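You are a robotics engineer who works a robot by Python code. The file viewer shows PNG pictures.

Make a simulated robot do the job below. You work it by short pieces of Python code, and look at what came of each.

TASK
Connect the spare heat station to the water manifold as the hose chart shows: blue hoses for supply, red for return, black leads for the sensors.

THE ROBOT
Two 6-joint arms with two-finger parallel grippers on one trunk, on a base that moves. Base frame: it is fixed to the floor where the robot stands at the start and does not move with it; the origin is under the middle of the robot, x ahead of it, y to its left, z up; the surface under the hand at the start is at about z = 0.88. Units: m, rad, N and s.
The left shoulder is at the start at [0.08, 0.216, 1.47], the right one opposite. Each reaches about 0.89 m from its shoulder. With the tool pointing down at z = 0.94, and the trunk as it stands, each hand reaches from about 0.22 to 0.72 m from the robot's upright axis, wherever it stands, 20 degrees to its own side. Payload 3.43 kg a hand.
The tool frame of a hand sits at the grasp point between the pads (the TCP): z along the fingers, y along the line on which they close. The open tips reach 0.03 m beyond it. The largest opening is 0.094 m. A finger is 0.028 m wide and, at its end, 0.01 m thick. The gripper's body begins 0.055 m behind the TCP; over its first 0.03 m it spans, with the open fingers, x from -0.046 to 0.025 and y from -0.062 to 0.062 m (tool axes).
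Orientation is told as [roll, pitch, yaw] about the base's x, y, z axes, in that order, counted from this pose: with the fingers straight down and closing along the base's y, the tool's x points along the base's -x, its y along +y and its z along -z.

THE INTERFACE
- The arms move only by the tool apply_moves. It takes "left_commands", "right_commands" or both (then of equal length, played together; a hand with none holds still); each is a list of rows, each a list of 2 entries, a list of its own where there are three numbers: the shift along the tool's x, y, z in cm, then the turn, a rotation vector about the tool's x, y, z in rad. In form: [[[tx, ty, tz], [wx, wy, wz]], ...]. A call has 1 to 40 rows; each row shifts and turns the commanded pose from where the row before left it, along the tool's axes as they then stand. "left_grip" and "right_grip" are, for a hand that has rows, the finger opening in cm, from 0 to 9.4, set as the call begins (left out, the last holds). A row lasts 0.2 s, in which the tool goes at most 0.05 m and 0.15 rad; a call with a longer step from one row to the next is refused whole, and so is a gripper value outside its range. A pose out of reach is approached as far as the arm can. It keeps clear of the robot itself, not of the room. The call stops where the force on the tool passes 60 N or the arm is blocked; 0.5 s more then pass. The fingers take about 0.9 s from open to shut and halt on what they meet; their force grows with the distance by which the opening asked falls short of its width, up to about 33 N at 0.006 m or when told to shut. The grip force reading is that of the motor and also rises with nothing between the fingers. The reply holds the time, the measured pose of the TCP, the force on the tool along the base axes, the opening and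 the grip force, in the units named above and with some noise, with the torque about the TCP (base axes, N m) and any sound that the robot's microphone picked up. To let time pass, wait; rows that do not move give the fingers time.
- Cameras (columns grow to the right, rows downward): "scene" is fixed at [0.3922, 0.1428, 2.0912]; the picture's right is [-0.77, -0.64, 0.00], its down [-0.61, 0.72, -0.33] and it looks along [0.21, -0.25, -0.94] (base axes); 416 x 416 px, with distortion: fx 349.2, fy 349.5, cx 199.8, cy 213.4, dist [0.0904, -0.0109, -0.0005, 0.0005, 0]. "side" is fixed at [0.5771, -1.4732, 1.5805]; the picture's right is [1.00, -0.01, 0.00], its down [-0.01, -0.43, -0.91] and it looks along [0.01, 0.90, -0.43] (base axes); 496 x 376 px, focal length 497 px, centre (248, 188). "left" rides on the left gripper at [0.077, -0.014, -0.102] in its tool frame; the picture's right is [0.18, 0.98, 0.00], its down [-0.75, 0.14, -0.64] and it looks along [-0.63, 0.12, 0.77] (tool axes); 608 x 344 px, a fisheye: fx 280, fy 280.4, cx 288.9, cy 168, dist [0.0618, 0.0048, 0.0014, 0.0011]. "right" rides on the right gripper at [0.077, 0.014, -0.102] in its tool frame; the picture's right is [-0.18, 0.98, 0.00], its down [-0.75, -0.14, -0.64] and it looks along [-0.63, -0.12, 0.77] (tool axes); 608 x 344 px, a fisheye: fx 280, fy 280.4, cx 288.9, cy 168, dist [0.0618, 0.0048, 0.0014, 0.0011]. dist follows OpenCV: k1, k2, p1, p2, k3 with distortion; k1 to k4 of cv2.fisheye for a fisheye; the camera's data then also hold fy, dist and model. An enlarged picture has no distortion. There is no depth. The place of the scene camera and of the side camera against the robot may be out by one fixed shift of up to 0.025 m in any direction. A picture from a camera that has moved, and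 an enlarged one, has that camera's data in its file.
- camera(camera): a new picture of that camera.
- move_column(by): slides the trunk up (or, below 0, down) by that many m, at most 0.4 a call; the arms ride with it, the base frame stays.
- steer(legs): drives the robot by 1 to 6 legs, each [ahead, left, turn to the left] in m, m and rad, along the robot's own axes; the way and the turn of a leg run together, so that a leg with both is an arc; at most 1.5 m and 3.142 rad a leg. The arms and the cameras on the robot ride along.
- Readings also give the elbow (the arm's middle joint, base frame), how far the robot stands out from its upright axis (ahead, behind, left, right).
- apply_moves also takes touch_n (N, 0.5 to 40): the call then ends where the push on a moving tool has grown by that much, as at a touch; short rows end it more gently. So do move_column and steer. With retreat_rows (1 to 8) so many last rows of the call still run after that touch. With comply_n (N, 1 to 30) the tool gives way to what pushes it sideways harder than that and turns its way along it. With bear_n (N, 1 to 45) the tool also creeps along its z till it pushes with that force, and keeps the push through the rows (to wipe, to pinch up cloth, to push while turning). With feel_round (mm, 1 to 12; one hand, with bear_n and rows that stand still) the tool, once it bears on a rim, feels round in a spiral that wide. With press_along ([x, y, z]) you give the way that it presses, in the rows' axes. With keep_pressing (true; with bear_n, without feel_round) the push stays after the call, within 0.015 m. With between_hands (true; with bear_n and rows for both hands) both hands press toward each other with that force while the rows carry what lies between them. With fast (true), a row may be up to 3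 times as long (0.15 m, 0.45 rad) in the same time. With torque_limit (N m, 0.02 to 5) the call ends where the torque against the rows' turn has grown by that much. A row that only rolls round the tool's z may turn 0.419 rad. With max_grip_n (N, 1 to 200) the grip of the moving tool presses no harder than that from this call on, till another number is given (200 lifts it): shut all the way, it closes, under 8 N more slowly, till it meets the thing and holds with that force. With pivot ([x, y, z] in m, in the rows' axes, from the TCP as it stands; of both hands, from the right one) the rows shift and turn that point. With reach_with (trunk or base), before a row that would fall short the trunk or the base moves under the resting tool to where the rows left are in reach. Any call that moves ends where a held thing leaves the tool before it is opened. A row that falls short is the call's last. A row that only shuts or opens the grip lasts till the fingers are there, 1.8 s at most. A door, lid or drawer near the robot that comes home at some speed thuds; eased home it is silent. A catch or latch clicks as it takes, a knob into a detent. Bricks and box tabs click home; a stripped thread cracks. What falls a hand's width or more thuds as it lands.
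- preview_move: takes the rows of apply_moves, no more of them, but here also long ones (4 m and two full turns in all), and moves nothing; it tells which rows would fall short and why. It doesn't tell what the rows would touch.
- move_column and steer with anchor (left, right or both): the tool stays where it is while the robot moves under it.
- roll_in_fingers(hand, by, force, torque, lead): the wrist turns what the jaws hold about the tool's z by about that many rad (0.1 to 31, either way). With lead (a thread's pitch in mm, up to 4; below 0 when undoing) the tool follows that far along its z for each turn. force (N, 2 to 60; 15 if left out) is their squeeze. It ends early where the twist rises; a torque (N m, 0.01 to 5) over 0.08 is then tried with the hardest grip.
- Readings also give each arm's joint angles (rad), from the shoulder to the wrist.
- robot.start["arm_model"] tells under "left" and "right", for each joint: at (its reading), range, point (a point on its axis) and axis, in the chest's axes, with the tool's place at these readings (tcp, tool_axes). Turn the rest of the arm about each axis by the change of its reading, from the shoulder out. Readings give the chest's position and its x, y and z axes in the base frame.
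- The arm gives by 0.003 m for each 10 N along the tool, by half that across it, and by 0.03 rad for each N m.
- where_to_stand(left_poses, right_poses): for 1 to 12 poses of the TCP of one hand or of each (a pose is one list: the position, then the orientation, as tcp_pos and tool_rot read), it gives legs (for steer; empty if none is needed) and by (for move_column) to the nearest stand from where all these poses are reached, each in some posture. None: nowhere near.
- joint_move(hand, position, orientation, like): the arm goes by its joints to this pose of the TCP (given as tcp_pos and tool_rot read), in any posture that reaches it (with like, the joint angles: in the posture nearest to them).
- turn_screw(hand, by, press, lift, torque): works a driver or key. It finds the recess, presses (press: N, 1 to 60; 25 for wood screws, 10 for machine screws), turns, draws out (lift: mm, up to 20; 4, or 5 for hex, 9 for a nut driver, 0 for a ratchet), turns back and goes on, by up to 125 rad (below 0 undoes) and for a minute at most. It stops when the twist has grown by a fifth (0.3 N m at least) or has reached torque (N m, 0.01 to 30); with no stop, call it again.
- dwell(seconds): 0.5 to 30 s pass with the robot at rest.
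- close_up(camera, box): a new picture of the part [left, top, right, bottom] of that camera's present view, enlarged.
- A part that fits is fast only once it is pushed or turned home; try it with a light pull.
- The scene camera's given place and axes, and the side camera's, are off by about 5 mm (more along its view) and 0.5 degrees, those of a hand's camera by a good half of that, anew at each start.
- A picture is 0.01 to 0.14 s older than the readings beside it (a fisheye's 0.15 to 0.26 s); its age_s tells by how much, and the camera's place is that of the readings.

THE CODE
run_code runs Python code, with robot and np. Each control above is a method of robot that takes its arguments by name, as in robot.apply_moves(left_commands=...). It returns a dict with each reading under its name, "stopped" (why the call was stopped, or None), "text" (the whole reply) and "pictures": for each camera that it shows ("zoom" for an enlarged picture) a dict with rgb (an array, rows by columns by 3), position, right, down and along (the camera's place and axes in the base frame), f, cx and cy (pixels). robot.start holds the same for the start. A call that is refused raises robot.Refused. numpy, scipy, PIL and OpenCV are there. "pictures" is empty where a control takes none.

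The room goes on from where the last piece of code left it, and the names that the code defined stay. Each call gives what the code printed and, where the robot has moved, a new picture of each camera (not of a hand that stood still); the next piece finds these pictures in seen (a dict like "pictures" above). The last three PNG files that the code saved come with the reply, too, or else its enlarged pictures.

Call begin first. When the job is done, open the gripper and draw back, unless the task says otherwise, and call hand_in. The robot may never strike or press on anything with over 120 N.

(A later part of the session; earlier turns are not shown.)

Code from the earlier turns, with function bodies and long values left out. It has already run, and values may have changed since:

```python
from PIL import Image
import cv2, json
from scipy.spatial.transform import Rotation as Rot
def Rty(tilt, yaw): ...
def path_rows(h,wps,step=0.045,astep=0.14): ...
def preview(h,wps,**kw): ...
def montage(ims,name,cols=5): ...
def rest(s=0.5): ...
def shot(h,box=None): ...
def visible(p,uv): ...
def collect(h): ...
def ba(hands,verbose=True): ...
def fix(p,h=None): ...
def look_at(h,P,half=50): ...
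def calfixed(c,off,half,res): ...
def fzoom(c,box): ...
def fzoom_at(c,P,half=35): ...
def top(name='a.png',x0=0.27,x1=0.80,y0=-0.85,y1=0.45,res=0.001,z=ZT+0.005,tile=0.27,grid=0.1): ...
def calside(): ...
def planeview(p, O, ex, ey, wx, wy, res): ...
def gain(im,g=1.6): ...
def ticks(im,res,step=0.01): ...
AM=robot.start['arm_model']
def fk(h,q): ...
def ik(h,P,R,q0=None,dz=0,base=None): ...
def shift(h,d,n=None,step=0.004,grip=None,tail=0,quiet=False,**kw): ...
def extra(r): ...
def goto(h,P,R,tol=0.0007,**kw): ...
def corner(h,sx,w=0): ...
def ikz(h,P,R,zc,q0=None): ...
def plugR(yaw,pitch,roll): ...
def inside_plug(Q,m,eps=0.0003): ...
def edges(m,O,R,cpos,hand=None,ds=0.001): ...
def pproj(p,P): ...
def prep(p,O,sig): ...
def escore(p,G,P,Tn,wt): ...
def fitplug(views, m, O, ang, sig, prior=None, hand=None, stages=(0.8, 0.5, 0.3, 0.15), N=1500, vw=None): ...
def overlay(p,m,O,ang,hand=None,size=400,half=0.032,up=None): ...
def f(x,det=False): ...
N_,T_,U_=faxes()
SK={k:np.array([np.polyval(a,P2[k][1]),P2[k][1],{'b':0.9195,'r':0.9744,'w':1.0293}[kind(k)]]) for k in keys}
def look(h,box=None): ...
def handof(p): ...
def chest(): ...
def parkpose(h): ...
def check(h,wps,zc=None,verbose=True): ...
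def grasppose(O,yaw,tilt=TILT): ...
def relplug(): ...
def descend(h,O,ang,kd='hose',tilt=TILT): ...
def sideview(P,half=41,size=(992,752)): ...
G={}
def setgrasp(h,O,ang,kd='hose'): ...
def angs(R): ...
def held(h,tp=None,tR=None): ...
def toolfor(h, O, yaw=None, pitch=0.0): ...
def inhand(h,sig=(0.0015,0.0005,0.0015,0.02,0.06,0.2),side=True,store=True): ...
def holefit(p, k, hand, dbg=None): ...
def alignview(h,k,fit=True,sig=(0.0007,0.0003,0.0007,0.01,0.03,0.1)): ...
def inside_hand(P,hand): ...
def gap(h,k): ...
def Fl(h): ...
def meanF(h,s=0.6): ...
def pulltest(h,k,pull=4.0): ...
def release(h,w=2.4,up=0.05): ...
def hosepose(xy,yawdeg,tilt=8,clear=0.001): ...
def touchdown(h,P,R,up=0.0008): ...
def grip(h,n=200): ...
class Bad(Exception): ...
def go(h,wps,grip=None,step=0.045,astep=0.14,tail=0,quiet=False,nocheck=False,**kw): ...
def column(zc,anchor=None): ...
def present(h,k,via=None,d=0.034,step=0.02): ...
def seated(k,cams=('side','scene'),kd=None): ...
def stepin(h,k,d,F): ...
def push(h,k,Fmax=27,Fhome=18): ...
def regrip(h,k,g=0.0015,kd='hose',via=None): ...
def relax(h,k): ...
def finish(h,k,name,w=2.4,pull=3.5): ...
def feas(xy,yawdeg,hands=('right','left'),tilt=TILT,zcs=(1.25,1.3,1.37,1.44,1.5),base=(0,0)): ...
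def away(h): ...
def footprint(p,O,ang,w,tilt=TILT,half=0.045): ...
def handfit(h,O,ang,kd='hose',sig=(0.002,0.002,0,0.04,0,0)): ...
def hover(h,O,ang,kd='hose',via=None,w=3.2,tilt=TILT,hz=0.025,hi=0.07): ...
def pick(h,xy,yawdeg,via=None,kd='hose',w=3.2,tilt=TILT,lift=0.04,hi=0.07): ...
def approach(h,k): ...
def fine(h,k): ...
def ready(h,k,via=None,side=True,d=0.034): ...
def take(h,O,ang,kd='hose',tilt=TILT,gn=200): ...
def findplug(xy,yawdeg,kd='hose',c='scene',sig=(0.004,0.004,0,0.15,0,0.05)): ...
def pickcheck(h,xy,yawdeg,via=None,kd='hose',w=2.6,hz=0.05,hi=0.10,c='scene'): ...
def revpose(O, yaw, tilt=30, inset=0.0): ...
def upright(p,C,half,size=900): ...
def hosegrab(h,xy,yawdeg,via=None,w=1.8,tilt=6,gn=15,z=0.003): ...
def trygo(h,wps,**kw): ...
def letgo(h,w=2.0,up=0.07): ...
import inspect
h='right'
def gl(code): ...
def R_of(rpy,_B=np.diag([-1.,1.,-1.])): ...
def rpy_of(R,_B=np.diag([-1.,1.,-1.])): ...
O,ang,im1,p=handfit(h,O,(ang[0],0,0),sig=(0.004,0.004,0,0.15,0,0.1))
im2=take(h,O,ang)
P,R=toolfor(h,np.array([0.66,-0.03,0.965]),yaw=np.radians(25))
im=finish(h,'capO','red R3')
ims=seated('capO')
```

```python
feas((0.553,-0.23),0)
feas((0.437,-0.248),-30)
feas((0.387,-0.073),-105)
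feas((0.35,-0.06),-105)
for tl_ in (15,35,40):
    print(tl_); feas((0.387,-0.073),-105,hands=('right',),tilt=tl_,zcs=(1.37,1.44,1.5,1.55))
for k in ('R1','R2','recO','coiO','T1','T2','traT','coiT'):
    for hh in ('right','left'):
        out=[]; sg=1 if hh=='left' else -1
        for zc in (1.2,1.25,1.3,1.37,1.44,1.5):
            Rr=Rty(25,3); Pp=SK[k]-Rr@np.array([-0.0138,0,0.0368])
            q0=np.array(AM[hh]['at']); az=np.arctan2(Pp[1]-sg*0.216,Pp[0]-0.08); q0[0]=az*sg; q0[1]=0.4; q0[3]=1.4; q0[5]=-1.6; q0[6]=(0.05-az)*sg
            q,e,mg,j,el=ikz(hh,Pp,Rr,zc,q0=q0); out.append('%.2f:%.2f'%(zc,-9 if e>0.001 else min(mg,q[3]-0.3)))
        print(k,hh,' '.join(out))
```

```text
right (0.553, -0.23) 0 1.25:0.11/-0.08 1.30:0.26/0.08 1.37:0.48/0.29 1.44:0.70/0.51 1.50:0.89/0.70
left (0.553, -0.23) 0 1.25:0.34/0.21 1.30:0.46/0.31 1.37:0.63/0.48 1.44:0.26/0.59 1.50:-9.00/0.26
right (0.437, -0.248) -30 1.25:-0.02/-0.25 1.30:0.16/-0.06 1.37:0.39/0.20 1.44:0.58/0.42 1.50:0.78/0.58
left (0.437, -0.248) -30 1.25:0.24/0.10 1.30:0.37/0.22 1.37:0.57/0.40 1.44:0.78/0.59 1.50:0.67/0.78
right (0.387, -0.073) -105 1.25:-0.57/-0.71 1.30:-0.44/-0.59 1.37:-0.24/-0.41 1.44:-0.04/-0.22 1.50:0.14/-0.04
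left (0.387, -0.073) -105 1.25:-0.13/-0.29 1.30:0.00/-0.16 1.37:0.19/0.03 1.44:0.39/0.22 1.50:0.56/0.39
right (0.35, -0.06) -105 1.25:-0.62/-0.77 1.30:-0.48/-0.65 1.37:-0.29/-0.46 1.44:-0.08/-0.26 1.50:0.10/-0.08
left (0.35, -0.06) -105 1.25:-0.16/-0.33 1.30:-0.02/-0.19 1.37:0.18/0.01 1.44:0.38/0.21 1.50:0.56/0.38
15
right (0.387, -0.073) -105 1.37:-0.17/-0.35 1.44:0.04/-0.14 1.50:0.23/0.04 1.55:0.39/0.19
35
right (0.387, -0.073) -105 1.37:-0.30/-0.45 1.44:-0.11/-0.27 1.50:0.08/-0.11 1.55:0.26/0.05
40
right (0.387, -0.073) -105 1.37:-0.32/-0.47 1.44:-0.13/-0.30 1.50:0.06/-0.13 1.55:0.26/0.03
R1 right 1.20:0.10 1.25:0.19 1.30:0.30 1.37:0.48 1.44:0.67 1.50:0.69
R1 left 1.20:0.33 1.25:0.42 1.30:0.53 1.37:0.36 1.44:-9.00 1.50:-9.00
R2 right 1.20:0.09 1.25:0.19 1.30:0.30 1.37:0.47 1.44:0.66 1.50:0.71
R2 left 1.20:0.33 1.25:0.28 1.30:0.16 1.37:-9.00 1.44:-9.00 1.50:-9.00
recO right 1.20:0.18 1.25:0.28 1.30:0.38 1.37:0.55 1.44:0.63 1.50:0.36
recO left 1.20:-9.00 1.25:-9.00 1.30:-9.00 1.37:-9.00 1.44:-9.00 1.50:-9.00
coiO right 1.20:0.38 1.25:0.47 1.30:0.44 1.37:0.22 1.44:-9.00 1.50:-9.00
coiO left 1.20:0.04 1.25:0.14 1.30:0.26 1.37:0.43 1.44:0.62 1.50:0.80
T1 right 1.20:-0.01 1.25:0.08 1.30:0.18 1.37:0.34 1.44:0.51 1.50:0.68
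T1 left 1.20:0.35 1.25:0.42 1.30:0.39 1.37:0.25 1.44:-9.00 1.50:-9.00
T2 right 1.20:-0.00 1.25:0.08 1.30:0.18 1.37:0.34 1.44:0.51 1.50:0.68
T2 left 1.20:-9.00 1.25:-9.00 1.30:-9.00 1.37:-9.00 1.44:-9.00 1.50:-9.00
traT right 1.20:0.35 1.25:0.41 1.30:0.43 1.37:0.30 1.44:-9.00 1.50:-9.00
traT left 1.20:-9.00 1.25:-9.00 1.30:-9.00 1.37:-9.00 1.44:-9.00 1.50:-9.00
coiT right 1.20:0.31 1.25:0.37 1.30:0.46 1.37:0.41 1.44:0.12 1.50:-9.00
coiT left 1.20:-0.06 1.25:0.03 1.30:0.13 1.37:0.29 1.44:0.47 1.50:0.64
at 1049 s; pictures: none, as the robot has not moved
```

```python
h='right'
ims0=pick(h,(0.553,-0.23),0,via=[((0.55,-0.35,1.12),Rty(35,0))],w=3.0)
rest()
P,R=toolfor(h,np.array([0.62,-0.19,0.99]),yaw=np.radians(10))
go(h,[(P,R)],step=0.012,touch_n=8); rest(); print(meanF(h))
P,R=toolfor(h,np.array([0.68,-0.125,0.985]),yaw=np.radians(5))
go(h,[(P,R)],step=0.012,touch_n=8); rest(); print(meanF(h))
ims=ready(h,'R1'); print(meanF(h))
montage([cv2.resize(i,(400,400)) for i in ims0]+ims,'a.png',4)
im,z=sideview(np.array([0.58,-0.08,0.93]),60); Image.fromarray(im).save('s.png')
```

```text
plug [ 0.5614 -0.2311  0.8865] [-1.9  0.  -0.4] score 0.70
hand fit [ 0.5593 -0.2301  0.8863] [-1.6 -0.8  1.3] score 0.65 moved [-2.2  0.9 -0.2]
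touch z-P -0.7 mm [0.0, 0.4, 0.9]
hand fit [ 0.5607 -0.2301  0.8863] [-1.7 -0.8  1.3] score 0.66 moved [1.5 0.  0. ]
dz 0.4; to go along 1.2, left -0.5 mm; yaw off -0.1
right pos [ 0.5343 -0.2293  0.9136] rpy(deg) [ -0.2 -25.2  -1.3] F [0.5, -0.7, 0.4] w 0.0144 gf 33.3
grasp O tool [-12.3   0.   36. ]
right pos [ 0.5936 -0.1945  1.0163] rpy(deg) [  0.1 -25.9   9.8] F [0.0, 0.5, -0.5] w 0.0144 gf 32.8 | err mm [ 0.   0.2 -0.6]
[ 0.3  0.3 -1.7]
right pos [ 0.6529 -0.1289  1.0127] rpy(deg) [ -0.2 -26.2   5.3] F [-0.1, 0.7, 0.9] w 0.0144 gf 32.5 | err mm [-0.4 -1.6  0.8]
[-0.3 -0.6  0. ]
right pos [ 0.678  -0.1211  1.0012] rpy(deg) [  0.2 -25.8   3. ] F [-0.4, 0.2, -0.1] w 0.0144 gf 32.8
guess score 0.00 O tool [-12.3   0.   36. ] tip tool [-24.9   0.   42.1] ang [ 3.1 -0.3  1.5] tip [ 0.7186 -0.1189  0.9737]
hand score 0.71 O tool [-12.7   0.2  36.9] tip tool [-25.3   0.3  43. ] ang [3.3 0.3 0.3] tip [ 0.7193 -0.1186  0.9731]
side score 0.60 O tool [-12.    0.2  36.7] tip tool [-24.7   0.3  42.6] ang [ 3.3  0.9 -0.3] tip [ 0.7187 -0.1186  0.9732]
front face ahead of TCP 27.5 mm
 hole score 0.81 vis 0.31 off map (left 1.3, up -0.4); tip->hole: ahead 18.1 left -0.3 up 0.9 mm; yaw 0.3 pitch 0.3
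 hole score 0.83 vis 0.24 off map (left 0.7, up -1.3); tip->hole: ahead 5.0 left -0.5 up -0.6 mm; yaw 0.2 pitch 0.2
[ 0.6 -0.  -0.3]
at 1076 s; pictures: scene, right, side, a.png, s.png
```

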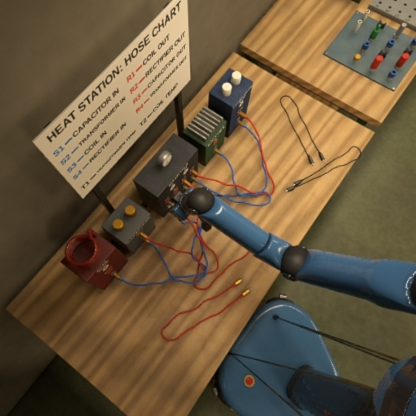

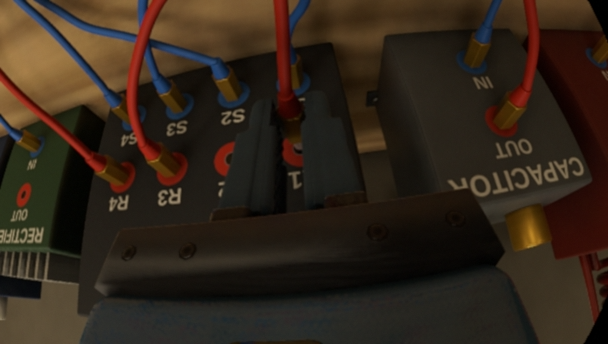

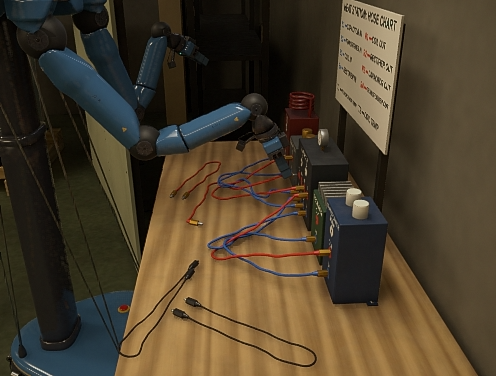

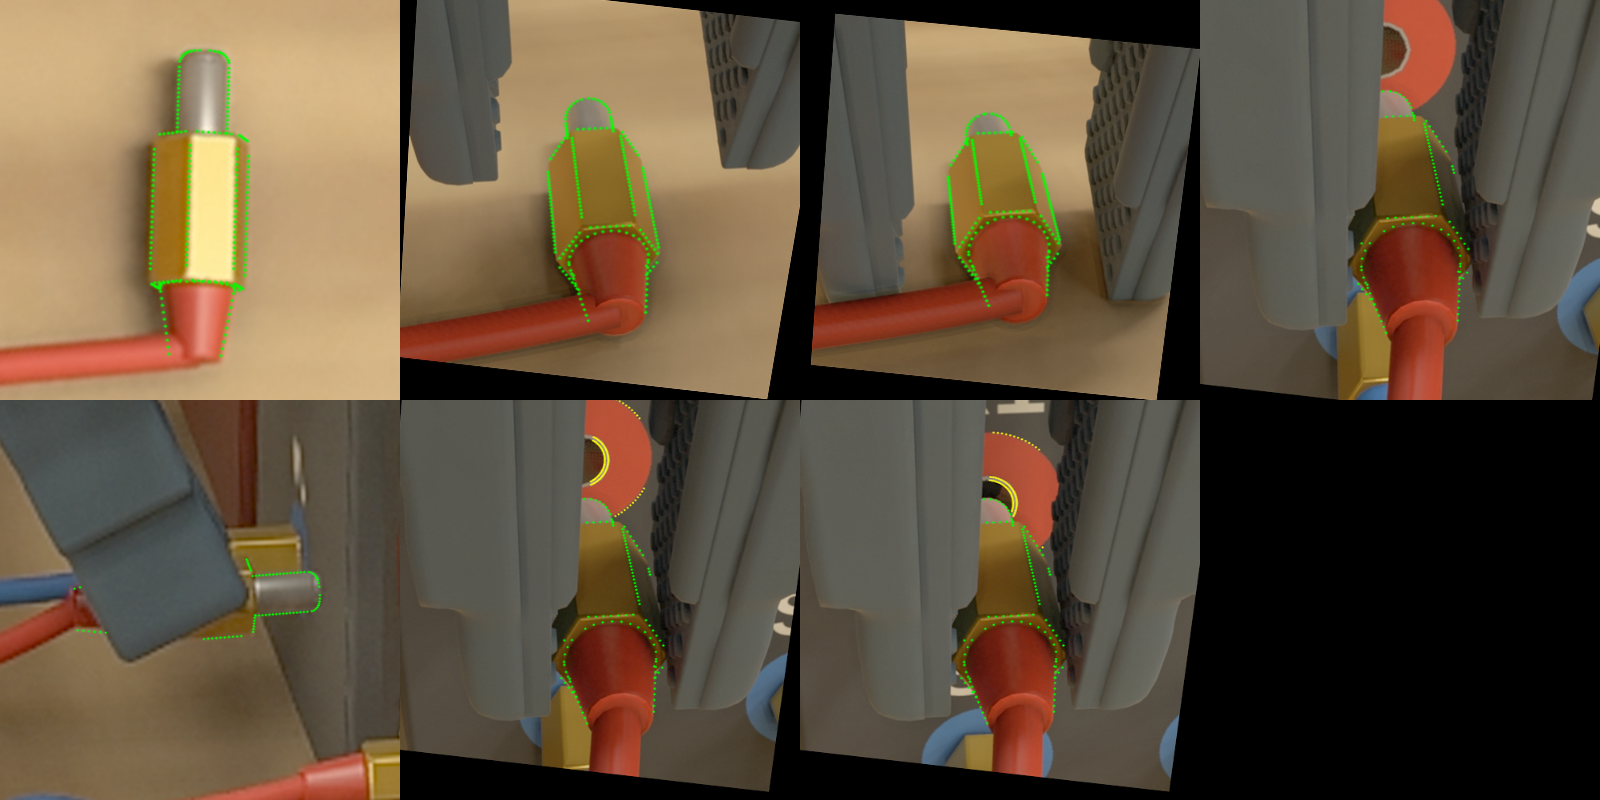

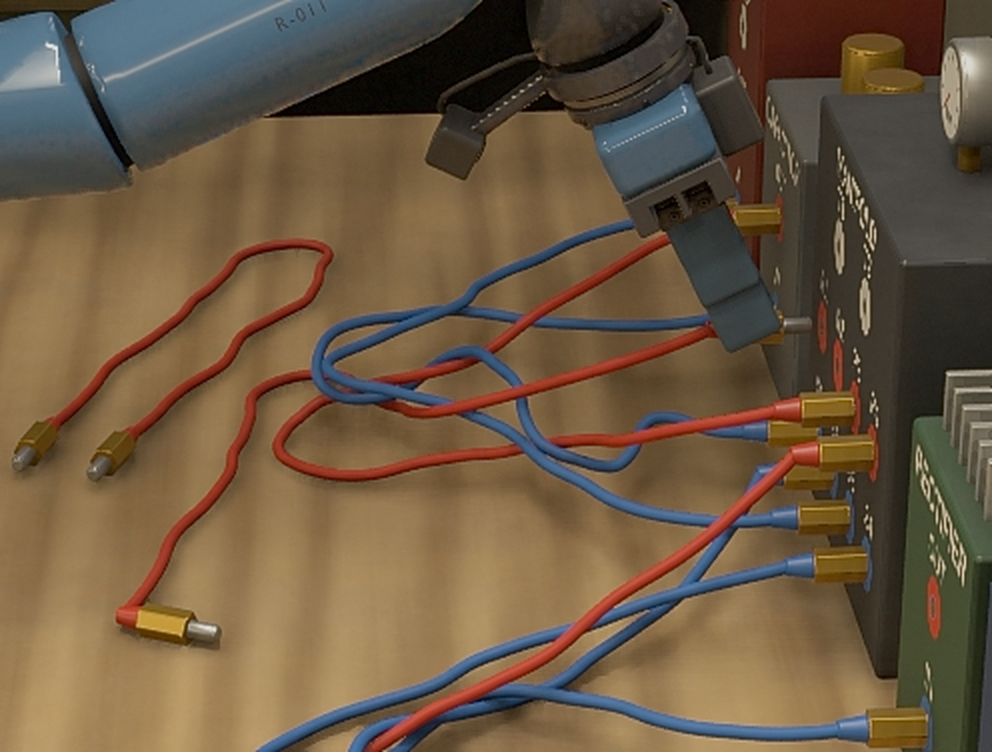

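```python
im=finish(h,'R1','red 2')
away(h)
ims=seated('R1')
montage([im]+[cv2.resize(i,(400,400)) for i in ims],'a.png',3)
top('t.png',0.28,0.80,-0.45,0.30,res=0.0007)
```

```text
in: gap 10.8 [-3.6 -0.7 -1.4] 
  push: gap 6.8 [-3.7 -0.1 -0.4] 
  push: gap 7.2 [-5.7 -0.  -0.1] 
  push: gap 4.8 [-9.8  0.2 -0.2] 
  push: gap 4.4 [-16.    0.2  -0.3] 
  push: gap 0.2 [-10.7  -0.7  -1.5] ['heard: snap']
  push: gap 0.3 [-16.6  -1.5  -0.8] 
  push: gap 0.0 [-21.2  -0.2  -0.5] 
  pull: gap -0.1 [-10.2   0.   -1.3]
  pull: gap 0.0 [-0.4  0.4 -1.4]
  pull: gap 0.0 [ 2.8 -0.4 -1.3]
  relaxed: gap 0.1 [0.9 1.  1.1]
right pos [ 0.6785 -0.1212  1.0527] rpy(deg) [  0.3 -25.9   3. ] F [-1.0, -0.1, 0.5] w 0.0236 gf 0.1 | err mm [-1.2  0.1  1.5]
R1 side gap -0.2 pitch -0.2 sc 0.52 | scene gap 0.4 pitch -1.0 sc 0.56
at 1101 s; pictures: scene, right, side, a.png, t.png
```

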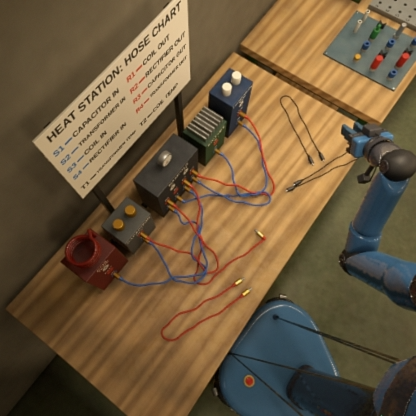

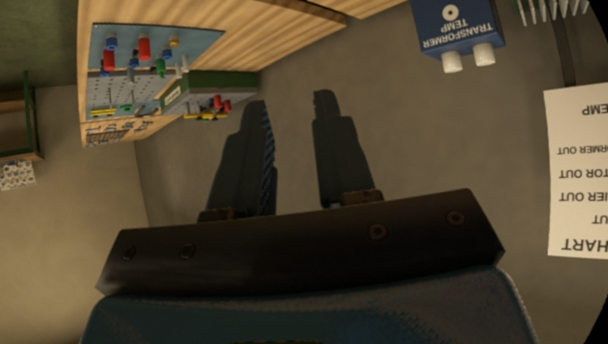

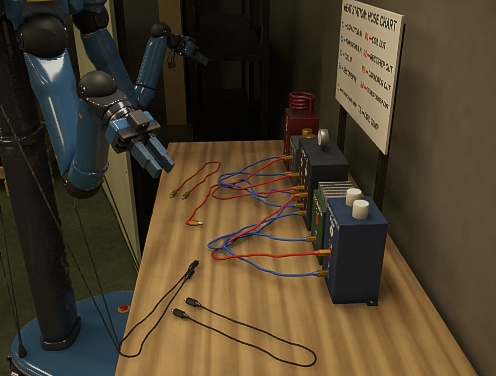

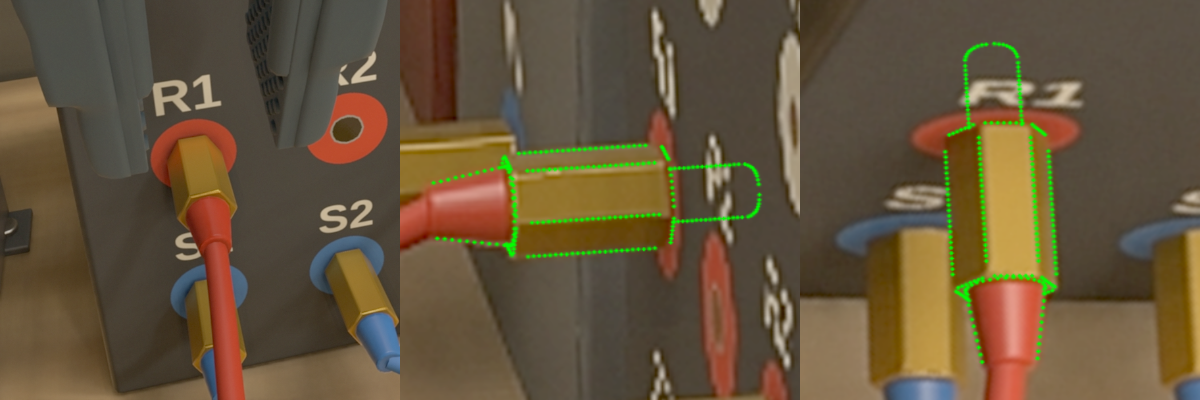

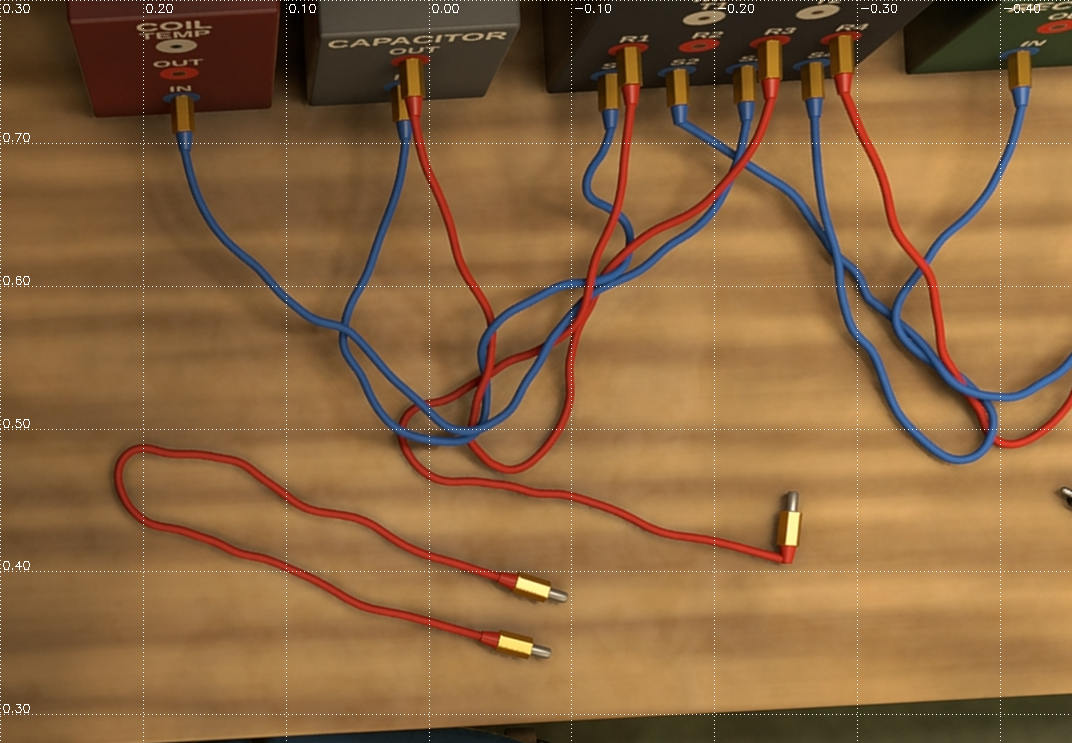

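```python
h='left'
column(1.43)
feas((0.43,-0.253),-7,hands=('left',))
ims0=pick(h,(0.43,-0.253),-7,via=[((0.50,0.25,1.13),Rty(42,-15)),((0.46,-0.1,1.05),Rty(30,-10))],w=3.0)
rest()
for tgt,yw in (((0.44,-0.17,0.98),-5),((0.45,-0.04,1.02),0),((0.48,0.10,1.02),15),((0.58,0.17,1.0),10)):
    P,R=toolfor(h,np.array(tgt),yaw=np.radians(yw))
    go(h,[(P,R)],step=0.014,touch_n=8,quiet=True); rest(); print(tgt,meanF(h))
montage([cv2.resize(i,(400,400)) for i in ims0],'a.png',4)
im,z=sideview(np.array([0.55,0.0,0.93]),65); Image.fromarray(im).save('s.png')
```

```text
chest 1.4296 None []
left (0.43, -0.253) -7 1.25:0.18/0.04 1.30:0.30/0.15 1.37:0.48/0.32 1.44:0.69/0.51 1.50:0.49/0.69
plug [ 0.4418 -0.2518  0.8865] [-4.5 -0.   6.1] score 0.68
["left hand out of reach, approached as far as the arm can: row 25 (row 25: the arm would meet the robot's body; short by 0.028 m and 0.017 rad)"]
left pos [ 0.433  -0.1936  1.0098] rpy(deg) [ -0.1 -26.7  -6.5] F [0.7, 0.0, 0.1] w 0.0306 gf 0.1
Traceback (most recent call last):
  File "code114", line 4, in <module>
    ims0=pick(h,(0.43,-0.253),-7,via=[((0.50,0.25,1.13),Rty(42,-15)),((0.46,-0.1,1.05),Rty(30,-10))],w=3.0)
  File "code51", line 8, in pick
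    O,ang,im1,p=hover(h,O,ang,kd,via=via,w=w,tilt=tilt,hi=hi)
                ~~~~~^^^^^^^^^^^^^^^^^^^^^^^^^^^^^^^^^^^^^^^^
  File "code51", line 4, in hover
    go(h,(via or [])+[(P+[0,0,hi],R),(P+[0,0,hz],R)],grip=w,quiet=True,step=0.035); rest()
    ~~^^^^^^^^^^^^^^^^^^^^^^^^^^^^^^^^^^^^^^^^^^^^^^^^^^^^^^^^^^^^^^^^^^^^^^^^^^^^
  File "code32", line 17, in go
    if np.linalg.norm(q-p)>0.009 or ea>0.04: print(brief(h)); raise Bad('fell short')
                                                              ^^^^^^^^^^^^^^^^^^^^^^^
Bad: fell short
at 1108 s; pictures: scene, right, left, side, 1892_zoom.png
```

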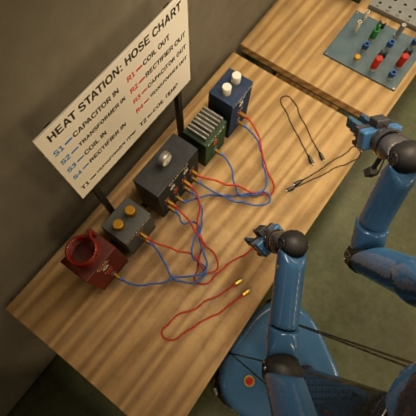

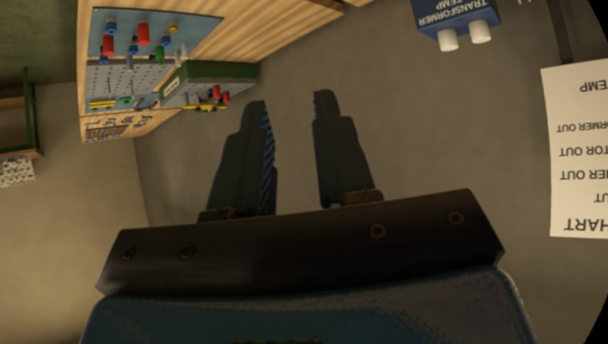

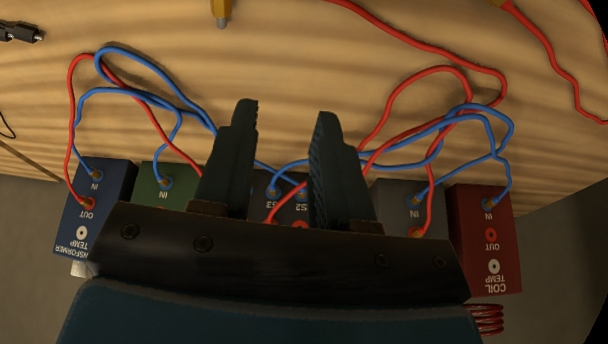

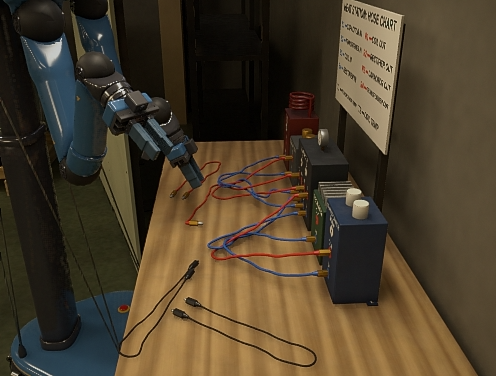

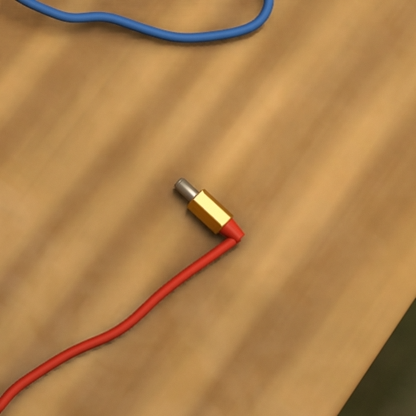

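```python
go('left',[((0.46,-0.1,1.05),Rty(30,-10)),((0.50,0.25,1.13),Rty(42,-15)),parkpose('left')],quiet=True); rest()
h='right'
ims0=pick(h,(0.43,-0.252),-5,via=[((0.52,-0.35,1.12),Rty(42,0)),((0.46,-0.27,1.02),Rty(32,-3))],w=3.0)
rest()
for tgt,yw in (((0.46,-0.17,0.97),0),((0.49,-0.04,1.01),10)):
    P,R=toolfor(h,np.array(tgt),yaw=np.radians(yw))
    go(h,[(P,R)],step=0.014,touch_n=8,quiet=True); rest(); print(tgt,meanF(h))
montage([cv2.resize(i,(400,400)) for i in ims0],'a.png',4)
im,z=sideview(np.array([0.55,0.0,0.93]),65); Image.fromarray(im).save('s.png')
for zc in (1.30,1.34,1.37,1.40):
    check(h,[toolfor(h,np.array([0.53,0.09,1.02]),yaw=np.radians(15)),toolfor(h,np.array([0.60,0.16,1.0]),yaw=np.radians(10)),toolfor(h,SK['coiO'])],zc=zc)
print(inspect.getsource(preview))
```

```text
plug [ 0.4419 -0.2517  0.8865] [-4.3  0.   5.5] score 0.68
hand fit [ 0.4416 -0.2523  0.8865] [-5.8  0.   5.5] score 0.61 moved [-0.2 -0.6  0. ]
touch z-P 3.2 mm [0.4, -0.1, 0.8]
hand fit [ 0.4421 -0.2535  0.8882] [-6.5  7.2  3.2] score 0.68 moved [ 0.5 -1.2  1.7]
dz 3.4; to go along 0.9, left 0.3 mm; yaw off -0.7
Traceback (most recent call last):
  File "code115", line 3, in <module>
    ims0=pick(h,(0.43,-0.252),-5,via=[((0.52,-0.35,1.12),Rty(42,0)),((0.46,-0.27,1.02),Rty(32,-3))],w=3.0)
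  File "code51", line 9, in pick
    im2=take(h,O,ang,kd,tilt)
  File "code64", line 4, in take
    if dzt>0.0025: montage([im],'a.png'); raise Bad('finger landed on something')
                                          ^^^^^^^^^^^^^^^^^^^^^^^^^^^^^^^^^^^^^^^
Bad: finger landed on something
at 1121 s; pictures: scene, right, left, side, a.png
```

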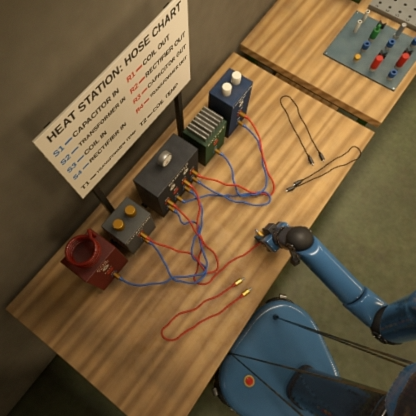

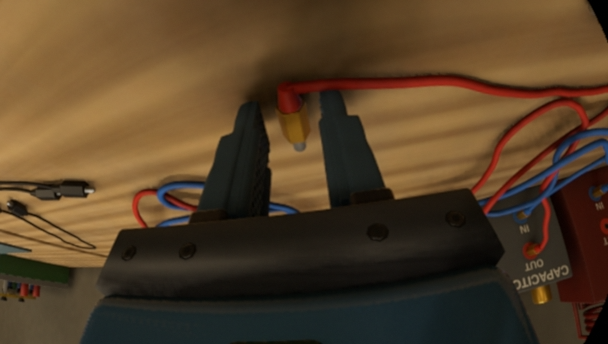

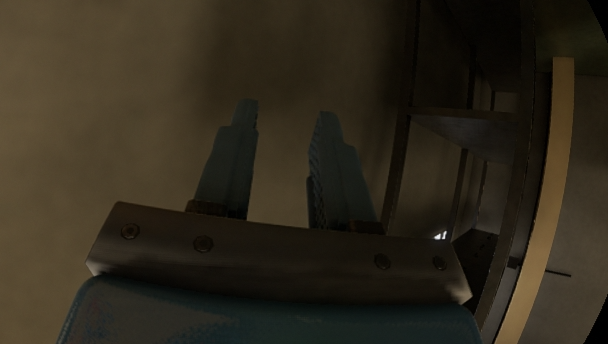

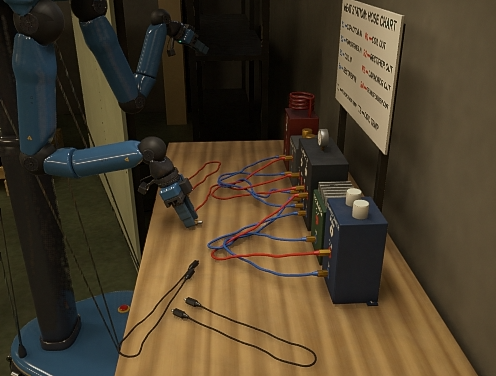

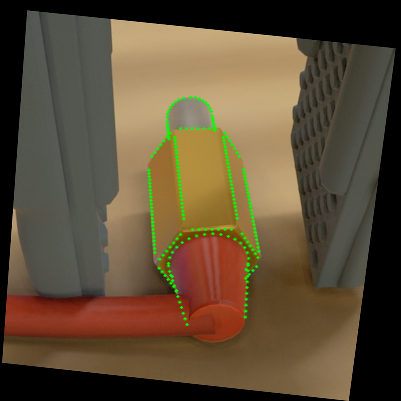

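```python
def take2(h,O,ang,fwd=0.004,kd='hose',tilt=25.,w=2.3):
    # land a little forward, then slide back along the table before closing
    P,R=grasppose(O,ang[0],tilt); u=plugR(ang[0],0,0)[:,0]
    go(h,[(P+fwd*u+[0,0,0.009],R)],grip=w,step=0.004,quiet=True,tail=2); rest()
    dz=touchdown(h,P+fwd*u,R)
    if dz>0.0025: raise Bad('finger landed on something')
    for i in range(2):
        O,ang,im,p=handfit(h,O,ang,kd)
        Pn,_=grasppose(O,ang[0],tilt); d=Pn-p['tp']; d[2]=0; print('to go',(d*1000).round(1))
        if np.linalg.norm(d)>0.008: montage([im],'a.png'); raise Bad('plug far off')
        if np.linalg.norm(d)<0.0012: break
        shift(h,d,step=0.002,quiet=True); rest()
    O,ang,im,p=handfit(h,O,ang,kd)
    w=grip(h,200); setgrasp(h,O,ang,kd)
    ax=G[h]['R'][:,0].copy(); ax[1]=0; ax/=np.linalg.norm(ax)
    G[h]['R']=np.c_[ax,[0,1,0],np.cross(ax,[0,1,0])]@Rot.from_euler('x',ang[2]).as_matrix()
    print('grasp O tool',(G[h]['O']*1000).round(1)); return im
shift(h,[0,0,0.008],step=0.004,quiet=True); rest()
O,ang,im1,p=handfit(h,np.array([0.4418,-0.2528,0.8865]),(np.radians(-6),0,0.05))
im2=take2(h,O,ang)
montage([cv2.resize(i,(500,500)) for i in [im1,im2]],'a.png',2)
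```

```text
hand fit [ 0.4392 -0.2523  0.8865] [-6.4  0.   2.9] score 0.60 moved [-2.6  0.5  0. ]
touch z-P -0.1 mm
hand fit [ 0.4403 -0.2537  0.8865] [-6.3  0.   2.9] score 0.64 moved [ 1.1 -1.3  0. ]
to go [-2.5 -0.2  0. ]
hand fit [ 0.4362 -0.2521  0.8865] [-5.9  0.   2.9] score 0.60 moved [-4.1  1.6  0. ]
to go [-4.2  0.7  0. ]
hand fit [ 0.4328 -0.2526  0.8865] [-7.8  0.   2.9] score 0.63 moved [-3.4 -0.5  0. ]
right pos [ 0.4117 -0.2478  0.9132] rpy(deg) [  0.1 -24.8  -6.6] F [-0.5, -0.2, -0.5] w 0.0146 gf 33.4
grasp O tool [-8.3  0.  33.3]
at 1132 s; pictures: scene, right, side, a.png
```

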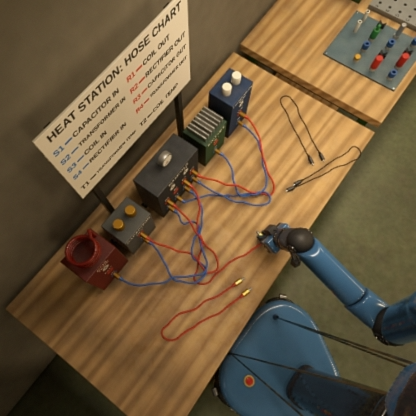

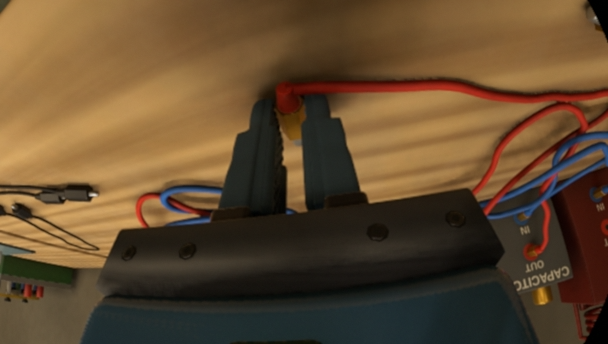

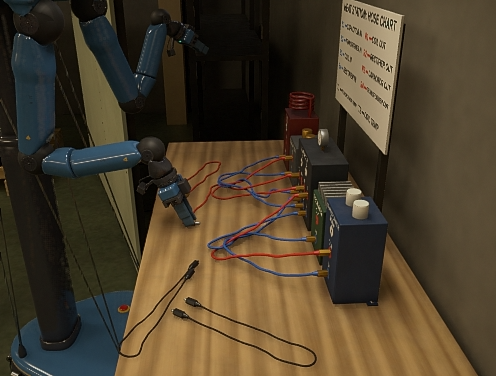

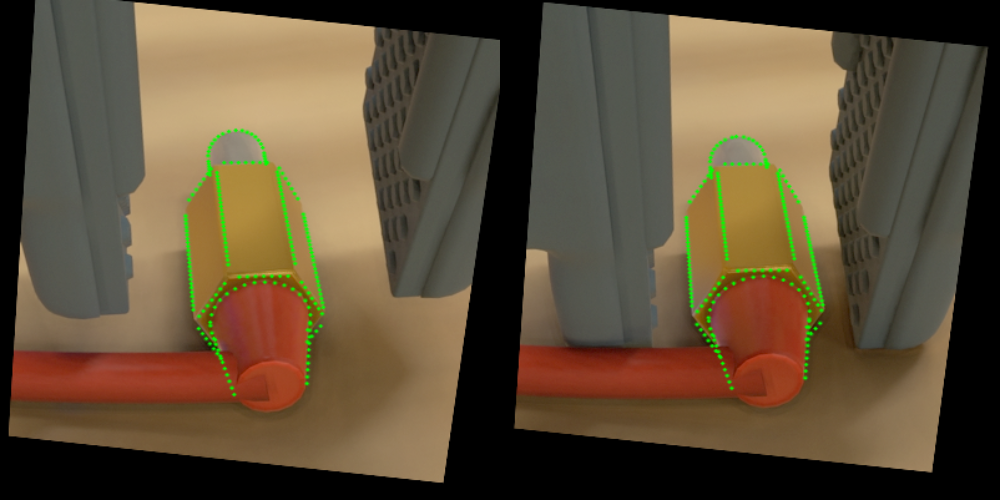

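```python
shift(h,[0,0,0.004],n=1,quiet=True)
P,R=toolfor(h,np.array([0.45,-0.262,0.8866]),yaw=np.radians(-40))
go(h,[(P+[0,0,0.004],R)],step=0.008,astep=0.08,touch_n=6); rest()
r=shift(h,[0,0,-0.008],step=0.001,touch_n=2.5,quiet=True); rest(); shift(h,[0,0,0.0008],n=1,quiet=True)
Oh,ah=held(h); Oh[2]=0.8865
shift(h,[0,0,0],n=1,grip=2.8,tail=3,quiet=True); G.pop(h); shift(h,[0,0,0.006],n=2,quiet=True); rest()
O,ang,im1,p=handfit(h,Oh,(ah[0],0,0),sig=(0.003,0.003,0,0.1,0,0.1))
im2=take(h,O,ang)
montage([cv2.resize(i,(500,500)) for i in [im1,im2]],'a.png',2)
```

```text
right pos [ 0.4327 -0.249   0.9166] rpy(deg) [  0.  -24.8 -39.9] F [-0.6, 0.0, -0.3] w 0.0146 gf 32.5 | err mm [-0.8 -0.8 -0.7]
hand fit [ 0.45   -0.262   0.8865] [-35.8   0.    1.1] score 0.65 moved [ 0.1 -0.7  0. ]
touch z-P 0.5 mm [-0.1, 0.7, 0.7]
hand fit [ 0.4507 -0.2626  0.8865] [-35.7   0.    1.1] score 0.66 moved [ 0.7 -0.6  0. ]
dz 0.8; to go along 0.2, left -0.3 mm; yaw off 0.1
right pos [ 0.4281 -0.2466  0.9124] rpy(deg) [  0.  -24.9 -36.1] F [0.0, -0.2, 0.5] w 0.0144 gf 33.3
grasp O tool [-14.2   0.   35.1]
at 1147 s; pictures: scene, right, side, a.png
```

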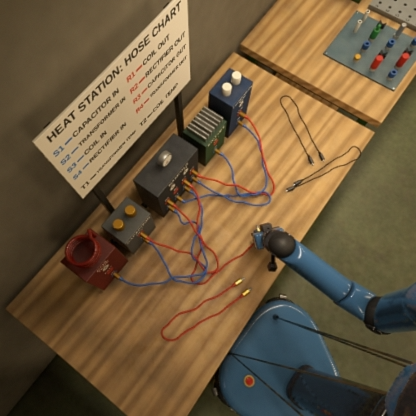

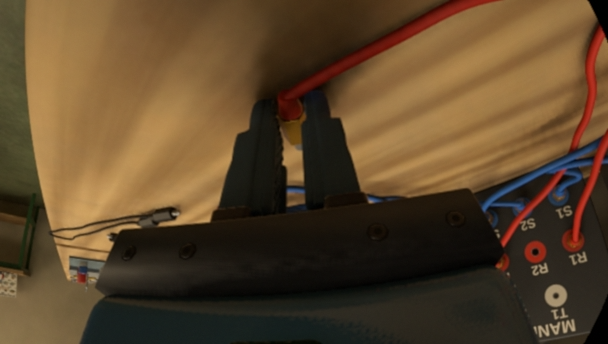

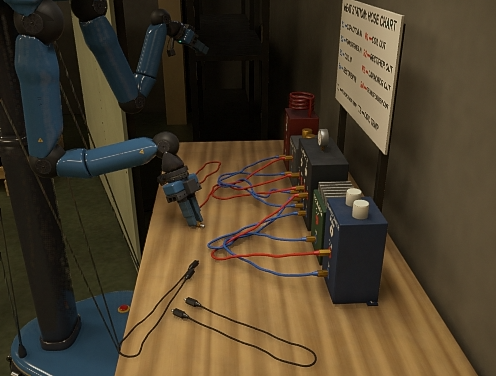

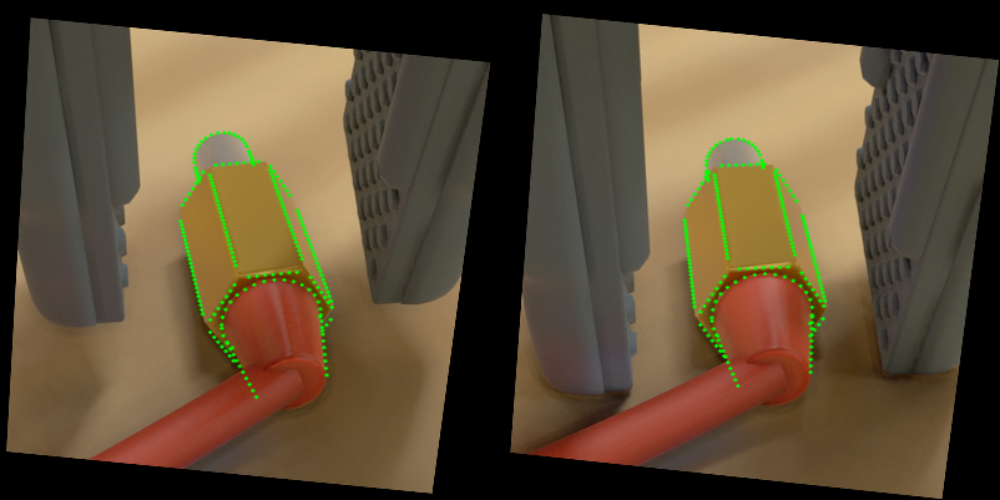

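```python
shift(h,[0,0,0.03],step=0.01,quiet=True); rest()
wp=[((0.46,-0.20,0.99),-20,10),((0.47,-0.10,1.07),-5,20),((0.48,0.0,1.10),10,22),((0.52,0.10,1.08),20,18),((0.58,0.15,1.03),15,8)]
W=[toolfor(h,np.array(t),yaw=np.radians(y),pitch=np.radians(pt)) for t,y,pt in wp]
print([np.degrees(rpy_of(w_[1])).round(0) for w_ in W])
check(h,W)
rows,_,_=path_rows(h,W,0.2,0.5)
print(robot.preview_move(right_commands=rows)['text'])
```

```text
[array([  0., -35., -20.]), array([ -0., -45.,  -5.]), array([ -0., -47.,  10.]), array([  0., -43.,  20.]), array([  0., -33.,  15.])]
check right err 0.000 margin (np.float64(0.16), 3) elbow z 1.12 end q [-0.74  0.44  0.    1.59 -0.25 -1.51  0.42]
every row is in reach
at 1149 s; pictures: scene, right, side
```

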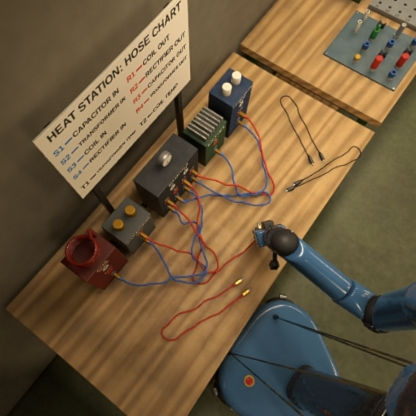

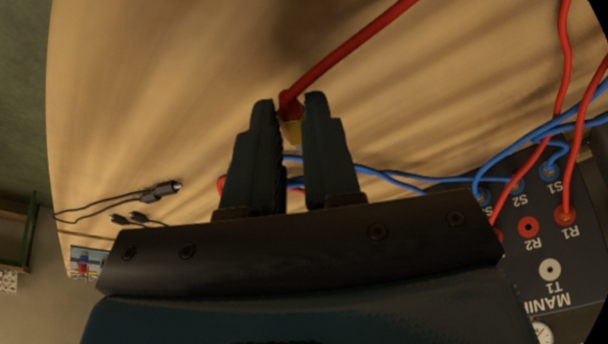

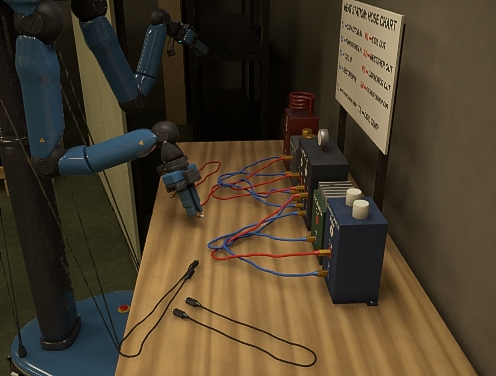

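```python
for w_ in W:
    go(h,[w_],step=0.015,astep=0.08,quiet=True); rest(); F=meanF(h); print(held(h)[0].round(3),F)
    if np.linalg.norm(F)>5: break
im,z=sideview(np.array([0.55,0.03,0.96]),65); Image.fromarray(im).save('s.png')
for zc in (1.30,1.33,1.36):
    check(h,[toolfor(h,SK['coiO']-0.034*N_),toolfor(h,SK['coiO'])],zc=zc)
```

```text
[ 0.461 -0.2    0.99 ] [0.6 0.4 0.4]
[ 0.468 -0.1    1.07 ] [ 0.4 -0.5 -0.4]
[0.481 0.001 1.099] [-0.6 -1.7  0.2]
[0.52 0.1  1.08] [-1.1 -0.8  0.4]
[0.581 0.149 1.03 ] [0.4 0.3 0.1]
check right err 0.000 margin (np.float64(0.43), 5) elbow z 1.02 end q [-0.62  1.05  0.    0.75 -0.23 -1.43  0.56]
check right err 0.000 margin (np.float64(0.47), 5) elbow z 1.05 end q [-0.62  1.03  0.    0.68 -0.24 -1.35  0.58]
check right err 0.000 margin (np.float64(0.51), 5) elbow z 1.09 end q [-0.62  1.04  0.    0.58 -0.24 -1.25  0.6 ]
at 1164 s; pictures: scene, right, side, s.png
```

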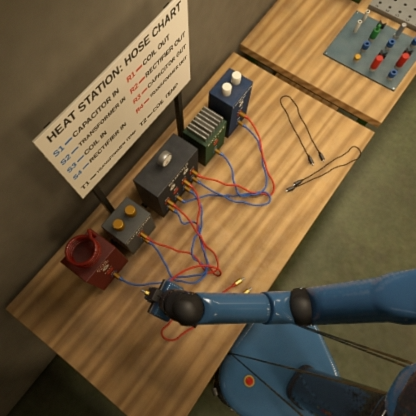

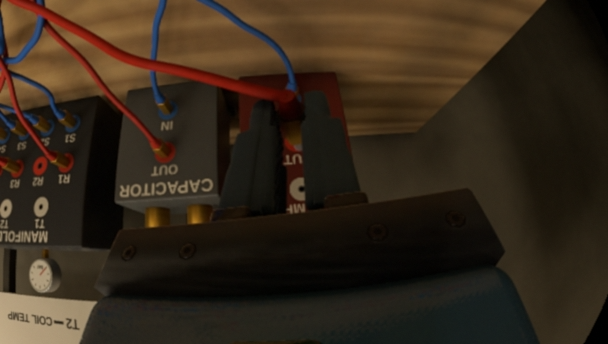

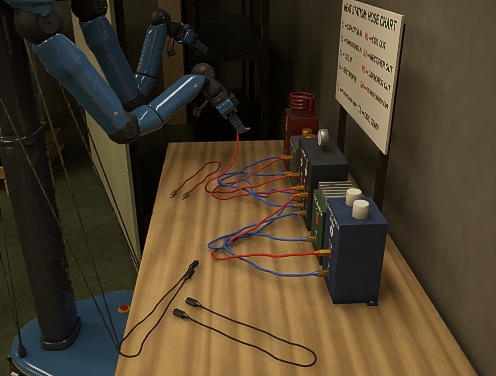

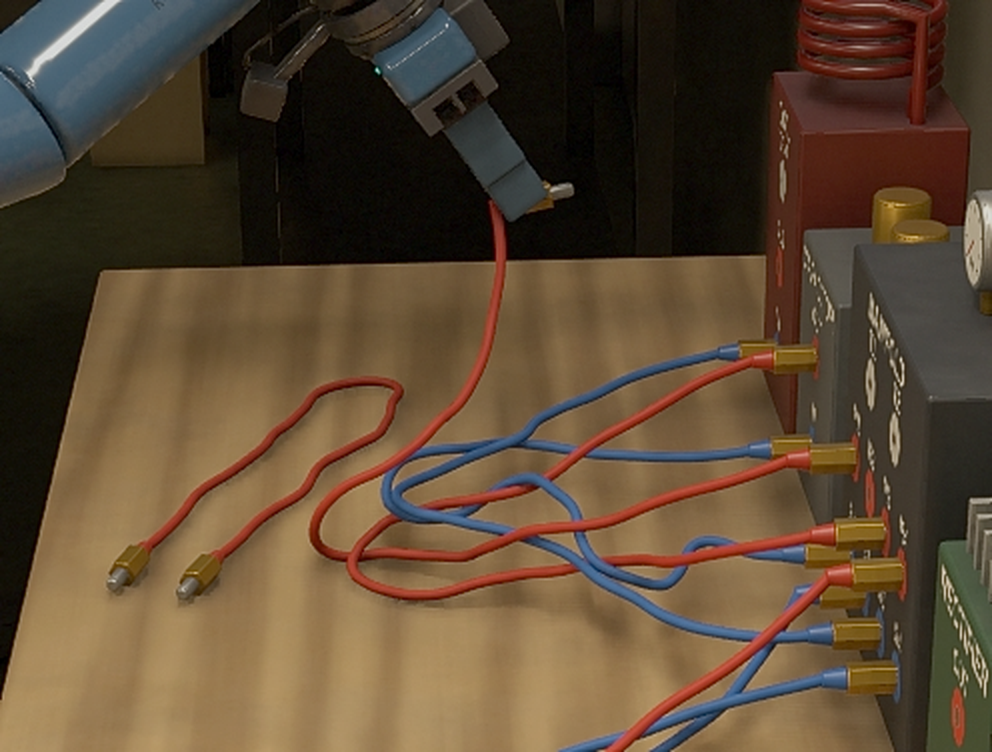

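```python
column(1.32,anchor='right'); rest()
P,R=toolfor(h,np.array([0.65,0.165,0.99]),yaw=np.radians(5))
go(h,[(P,R)],step=0.012,astep=0.07,touch_n=8); rest(); print(meanF(h))
ims=ready(h,'coiO'); print(meanF(h))
montage(ims,'a.png',4)
im,z=sideview(np.array([0.58,0.03,0.95]),65); Image.fromarray(im).save('s.png')
```

```text
chest 1.3229 None []
right pos [0.6226 0.1632 1.0149] rpy(deg) [ -0.2 -24.9   5.2] F [0.2, -0.4, -0.8] w 0.0144 gf 33.3 | err mm [ 0.1  0.6 -1. ]
[-0.7  0.5  0. ]
right pos [0.6602 0.165  1.0014] rpy(deg) [ -0.1 -25.    2.9] F [0.6, 0.4, -0.4] w 0.0144 gf 33.0
guess score 0.00 O tool [-14.2   0.   35.1] tip tool [-26.9   0.   41. ] ang [2.9 0.2 1. ] tip [0.702  0.1675 0.9746]
hand score 0.66 O tool [-14.1   0.2  37.6] tip tool [-26.9   0.2  43.3] ang [2.9 0.9 0.9] tip [0.703  0.1677 0.9725]
side score 0.67 O tool [-14.7   0.2  37.5] tip tool [-27.4   0.2  43.4] ang [ 2.9  0.2 -0.4] tip [0.7035 0.1677 0.9727]
front face ahead of TCP 28.7 mm
 hole score 0.70 vis 0.12 off map (left 0.3, up -0.8); tip->hole: ahead 19.4 left 2.2 up 1.1 mm; yaw -0.1 pitch 0.9
 hole score 0.78 vis 0.23 off map (left 1.1, up -0.9); tip->hole: ahead 4.0 left -0.3 up -0.4 mm; yaw -0.1 pitch 1.0
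[-0.4 -0.4 -1.3]
at 1175 s; pictures: scene, right, left, side, a.png, s.png
```

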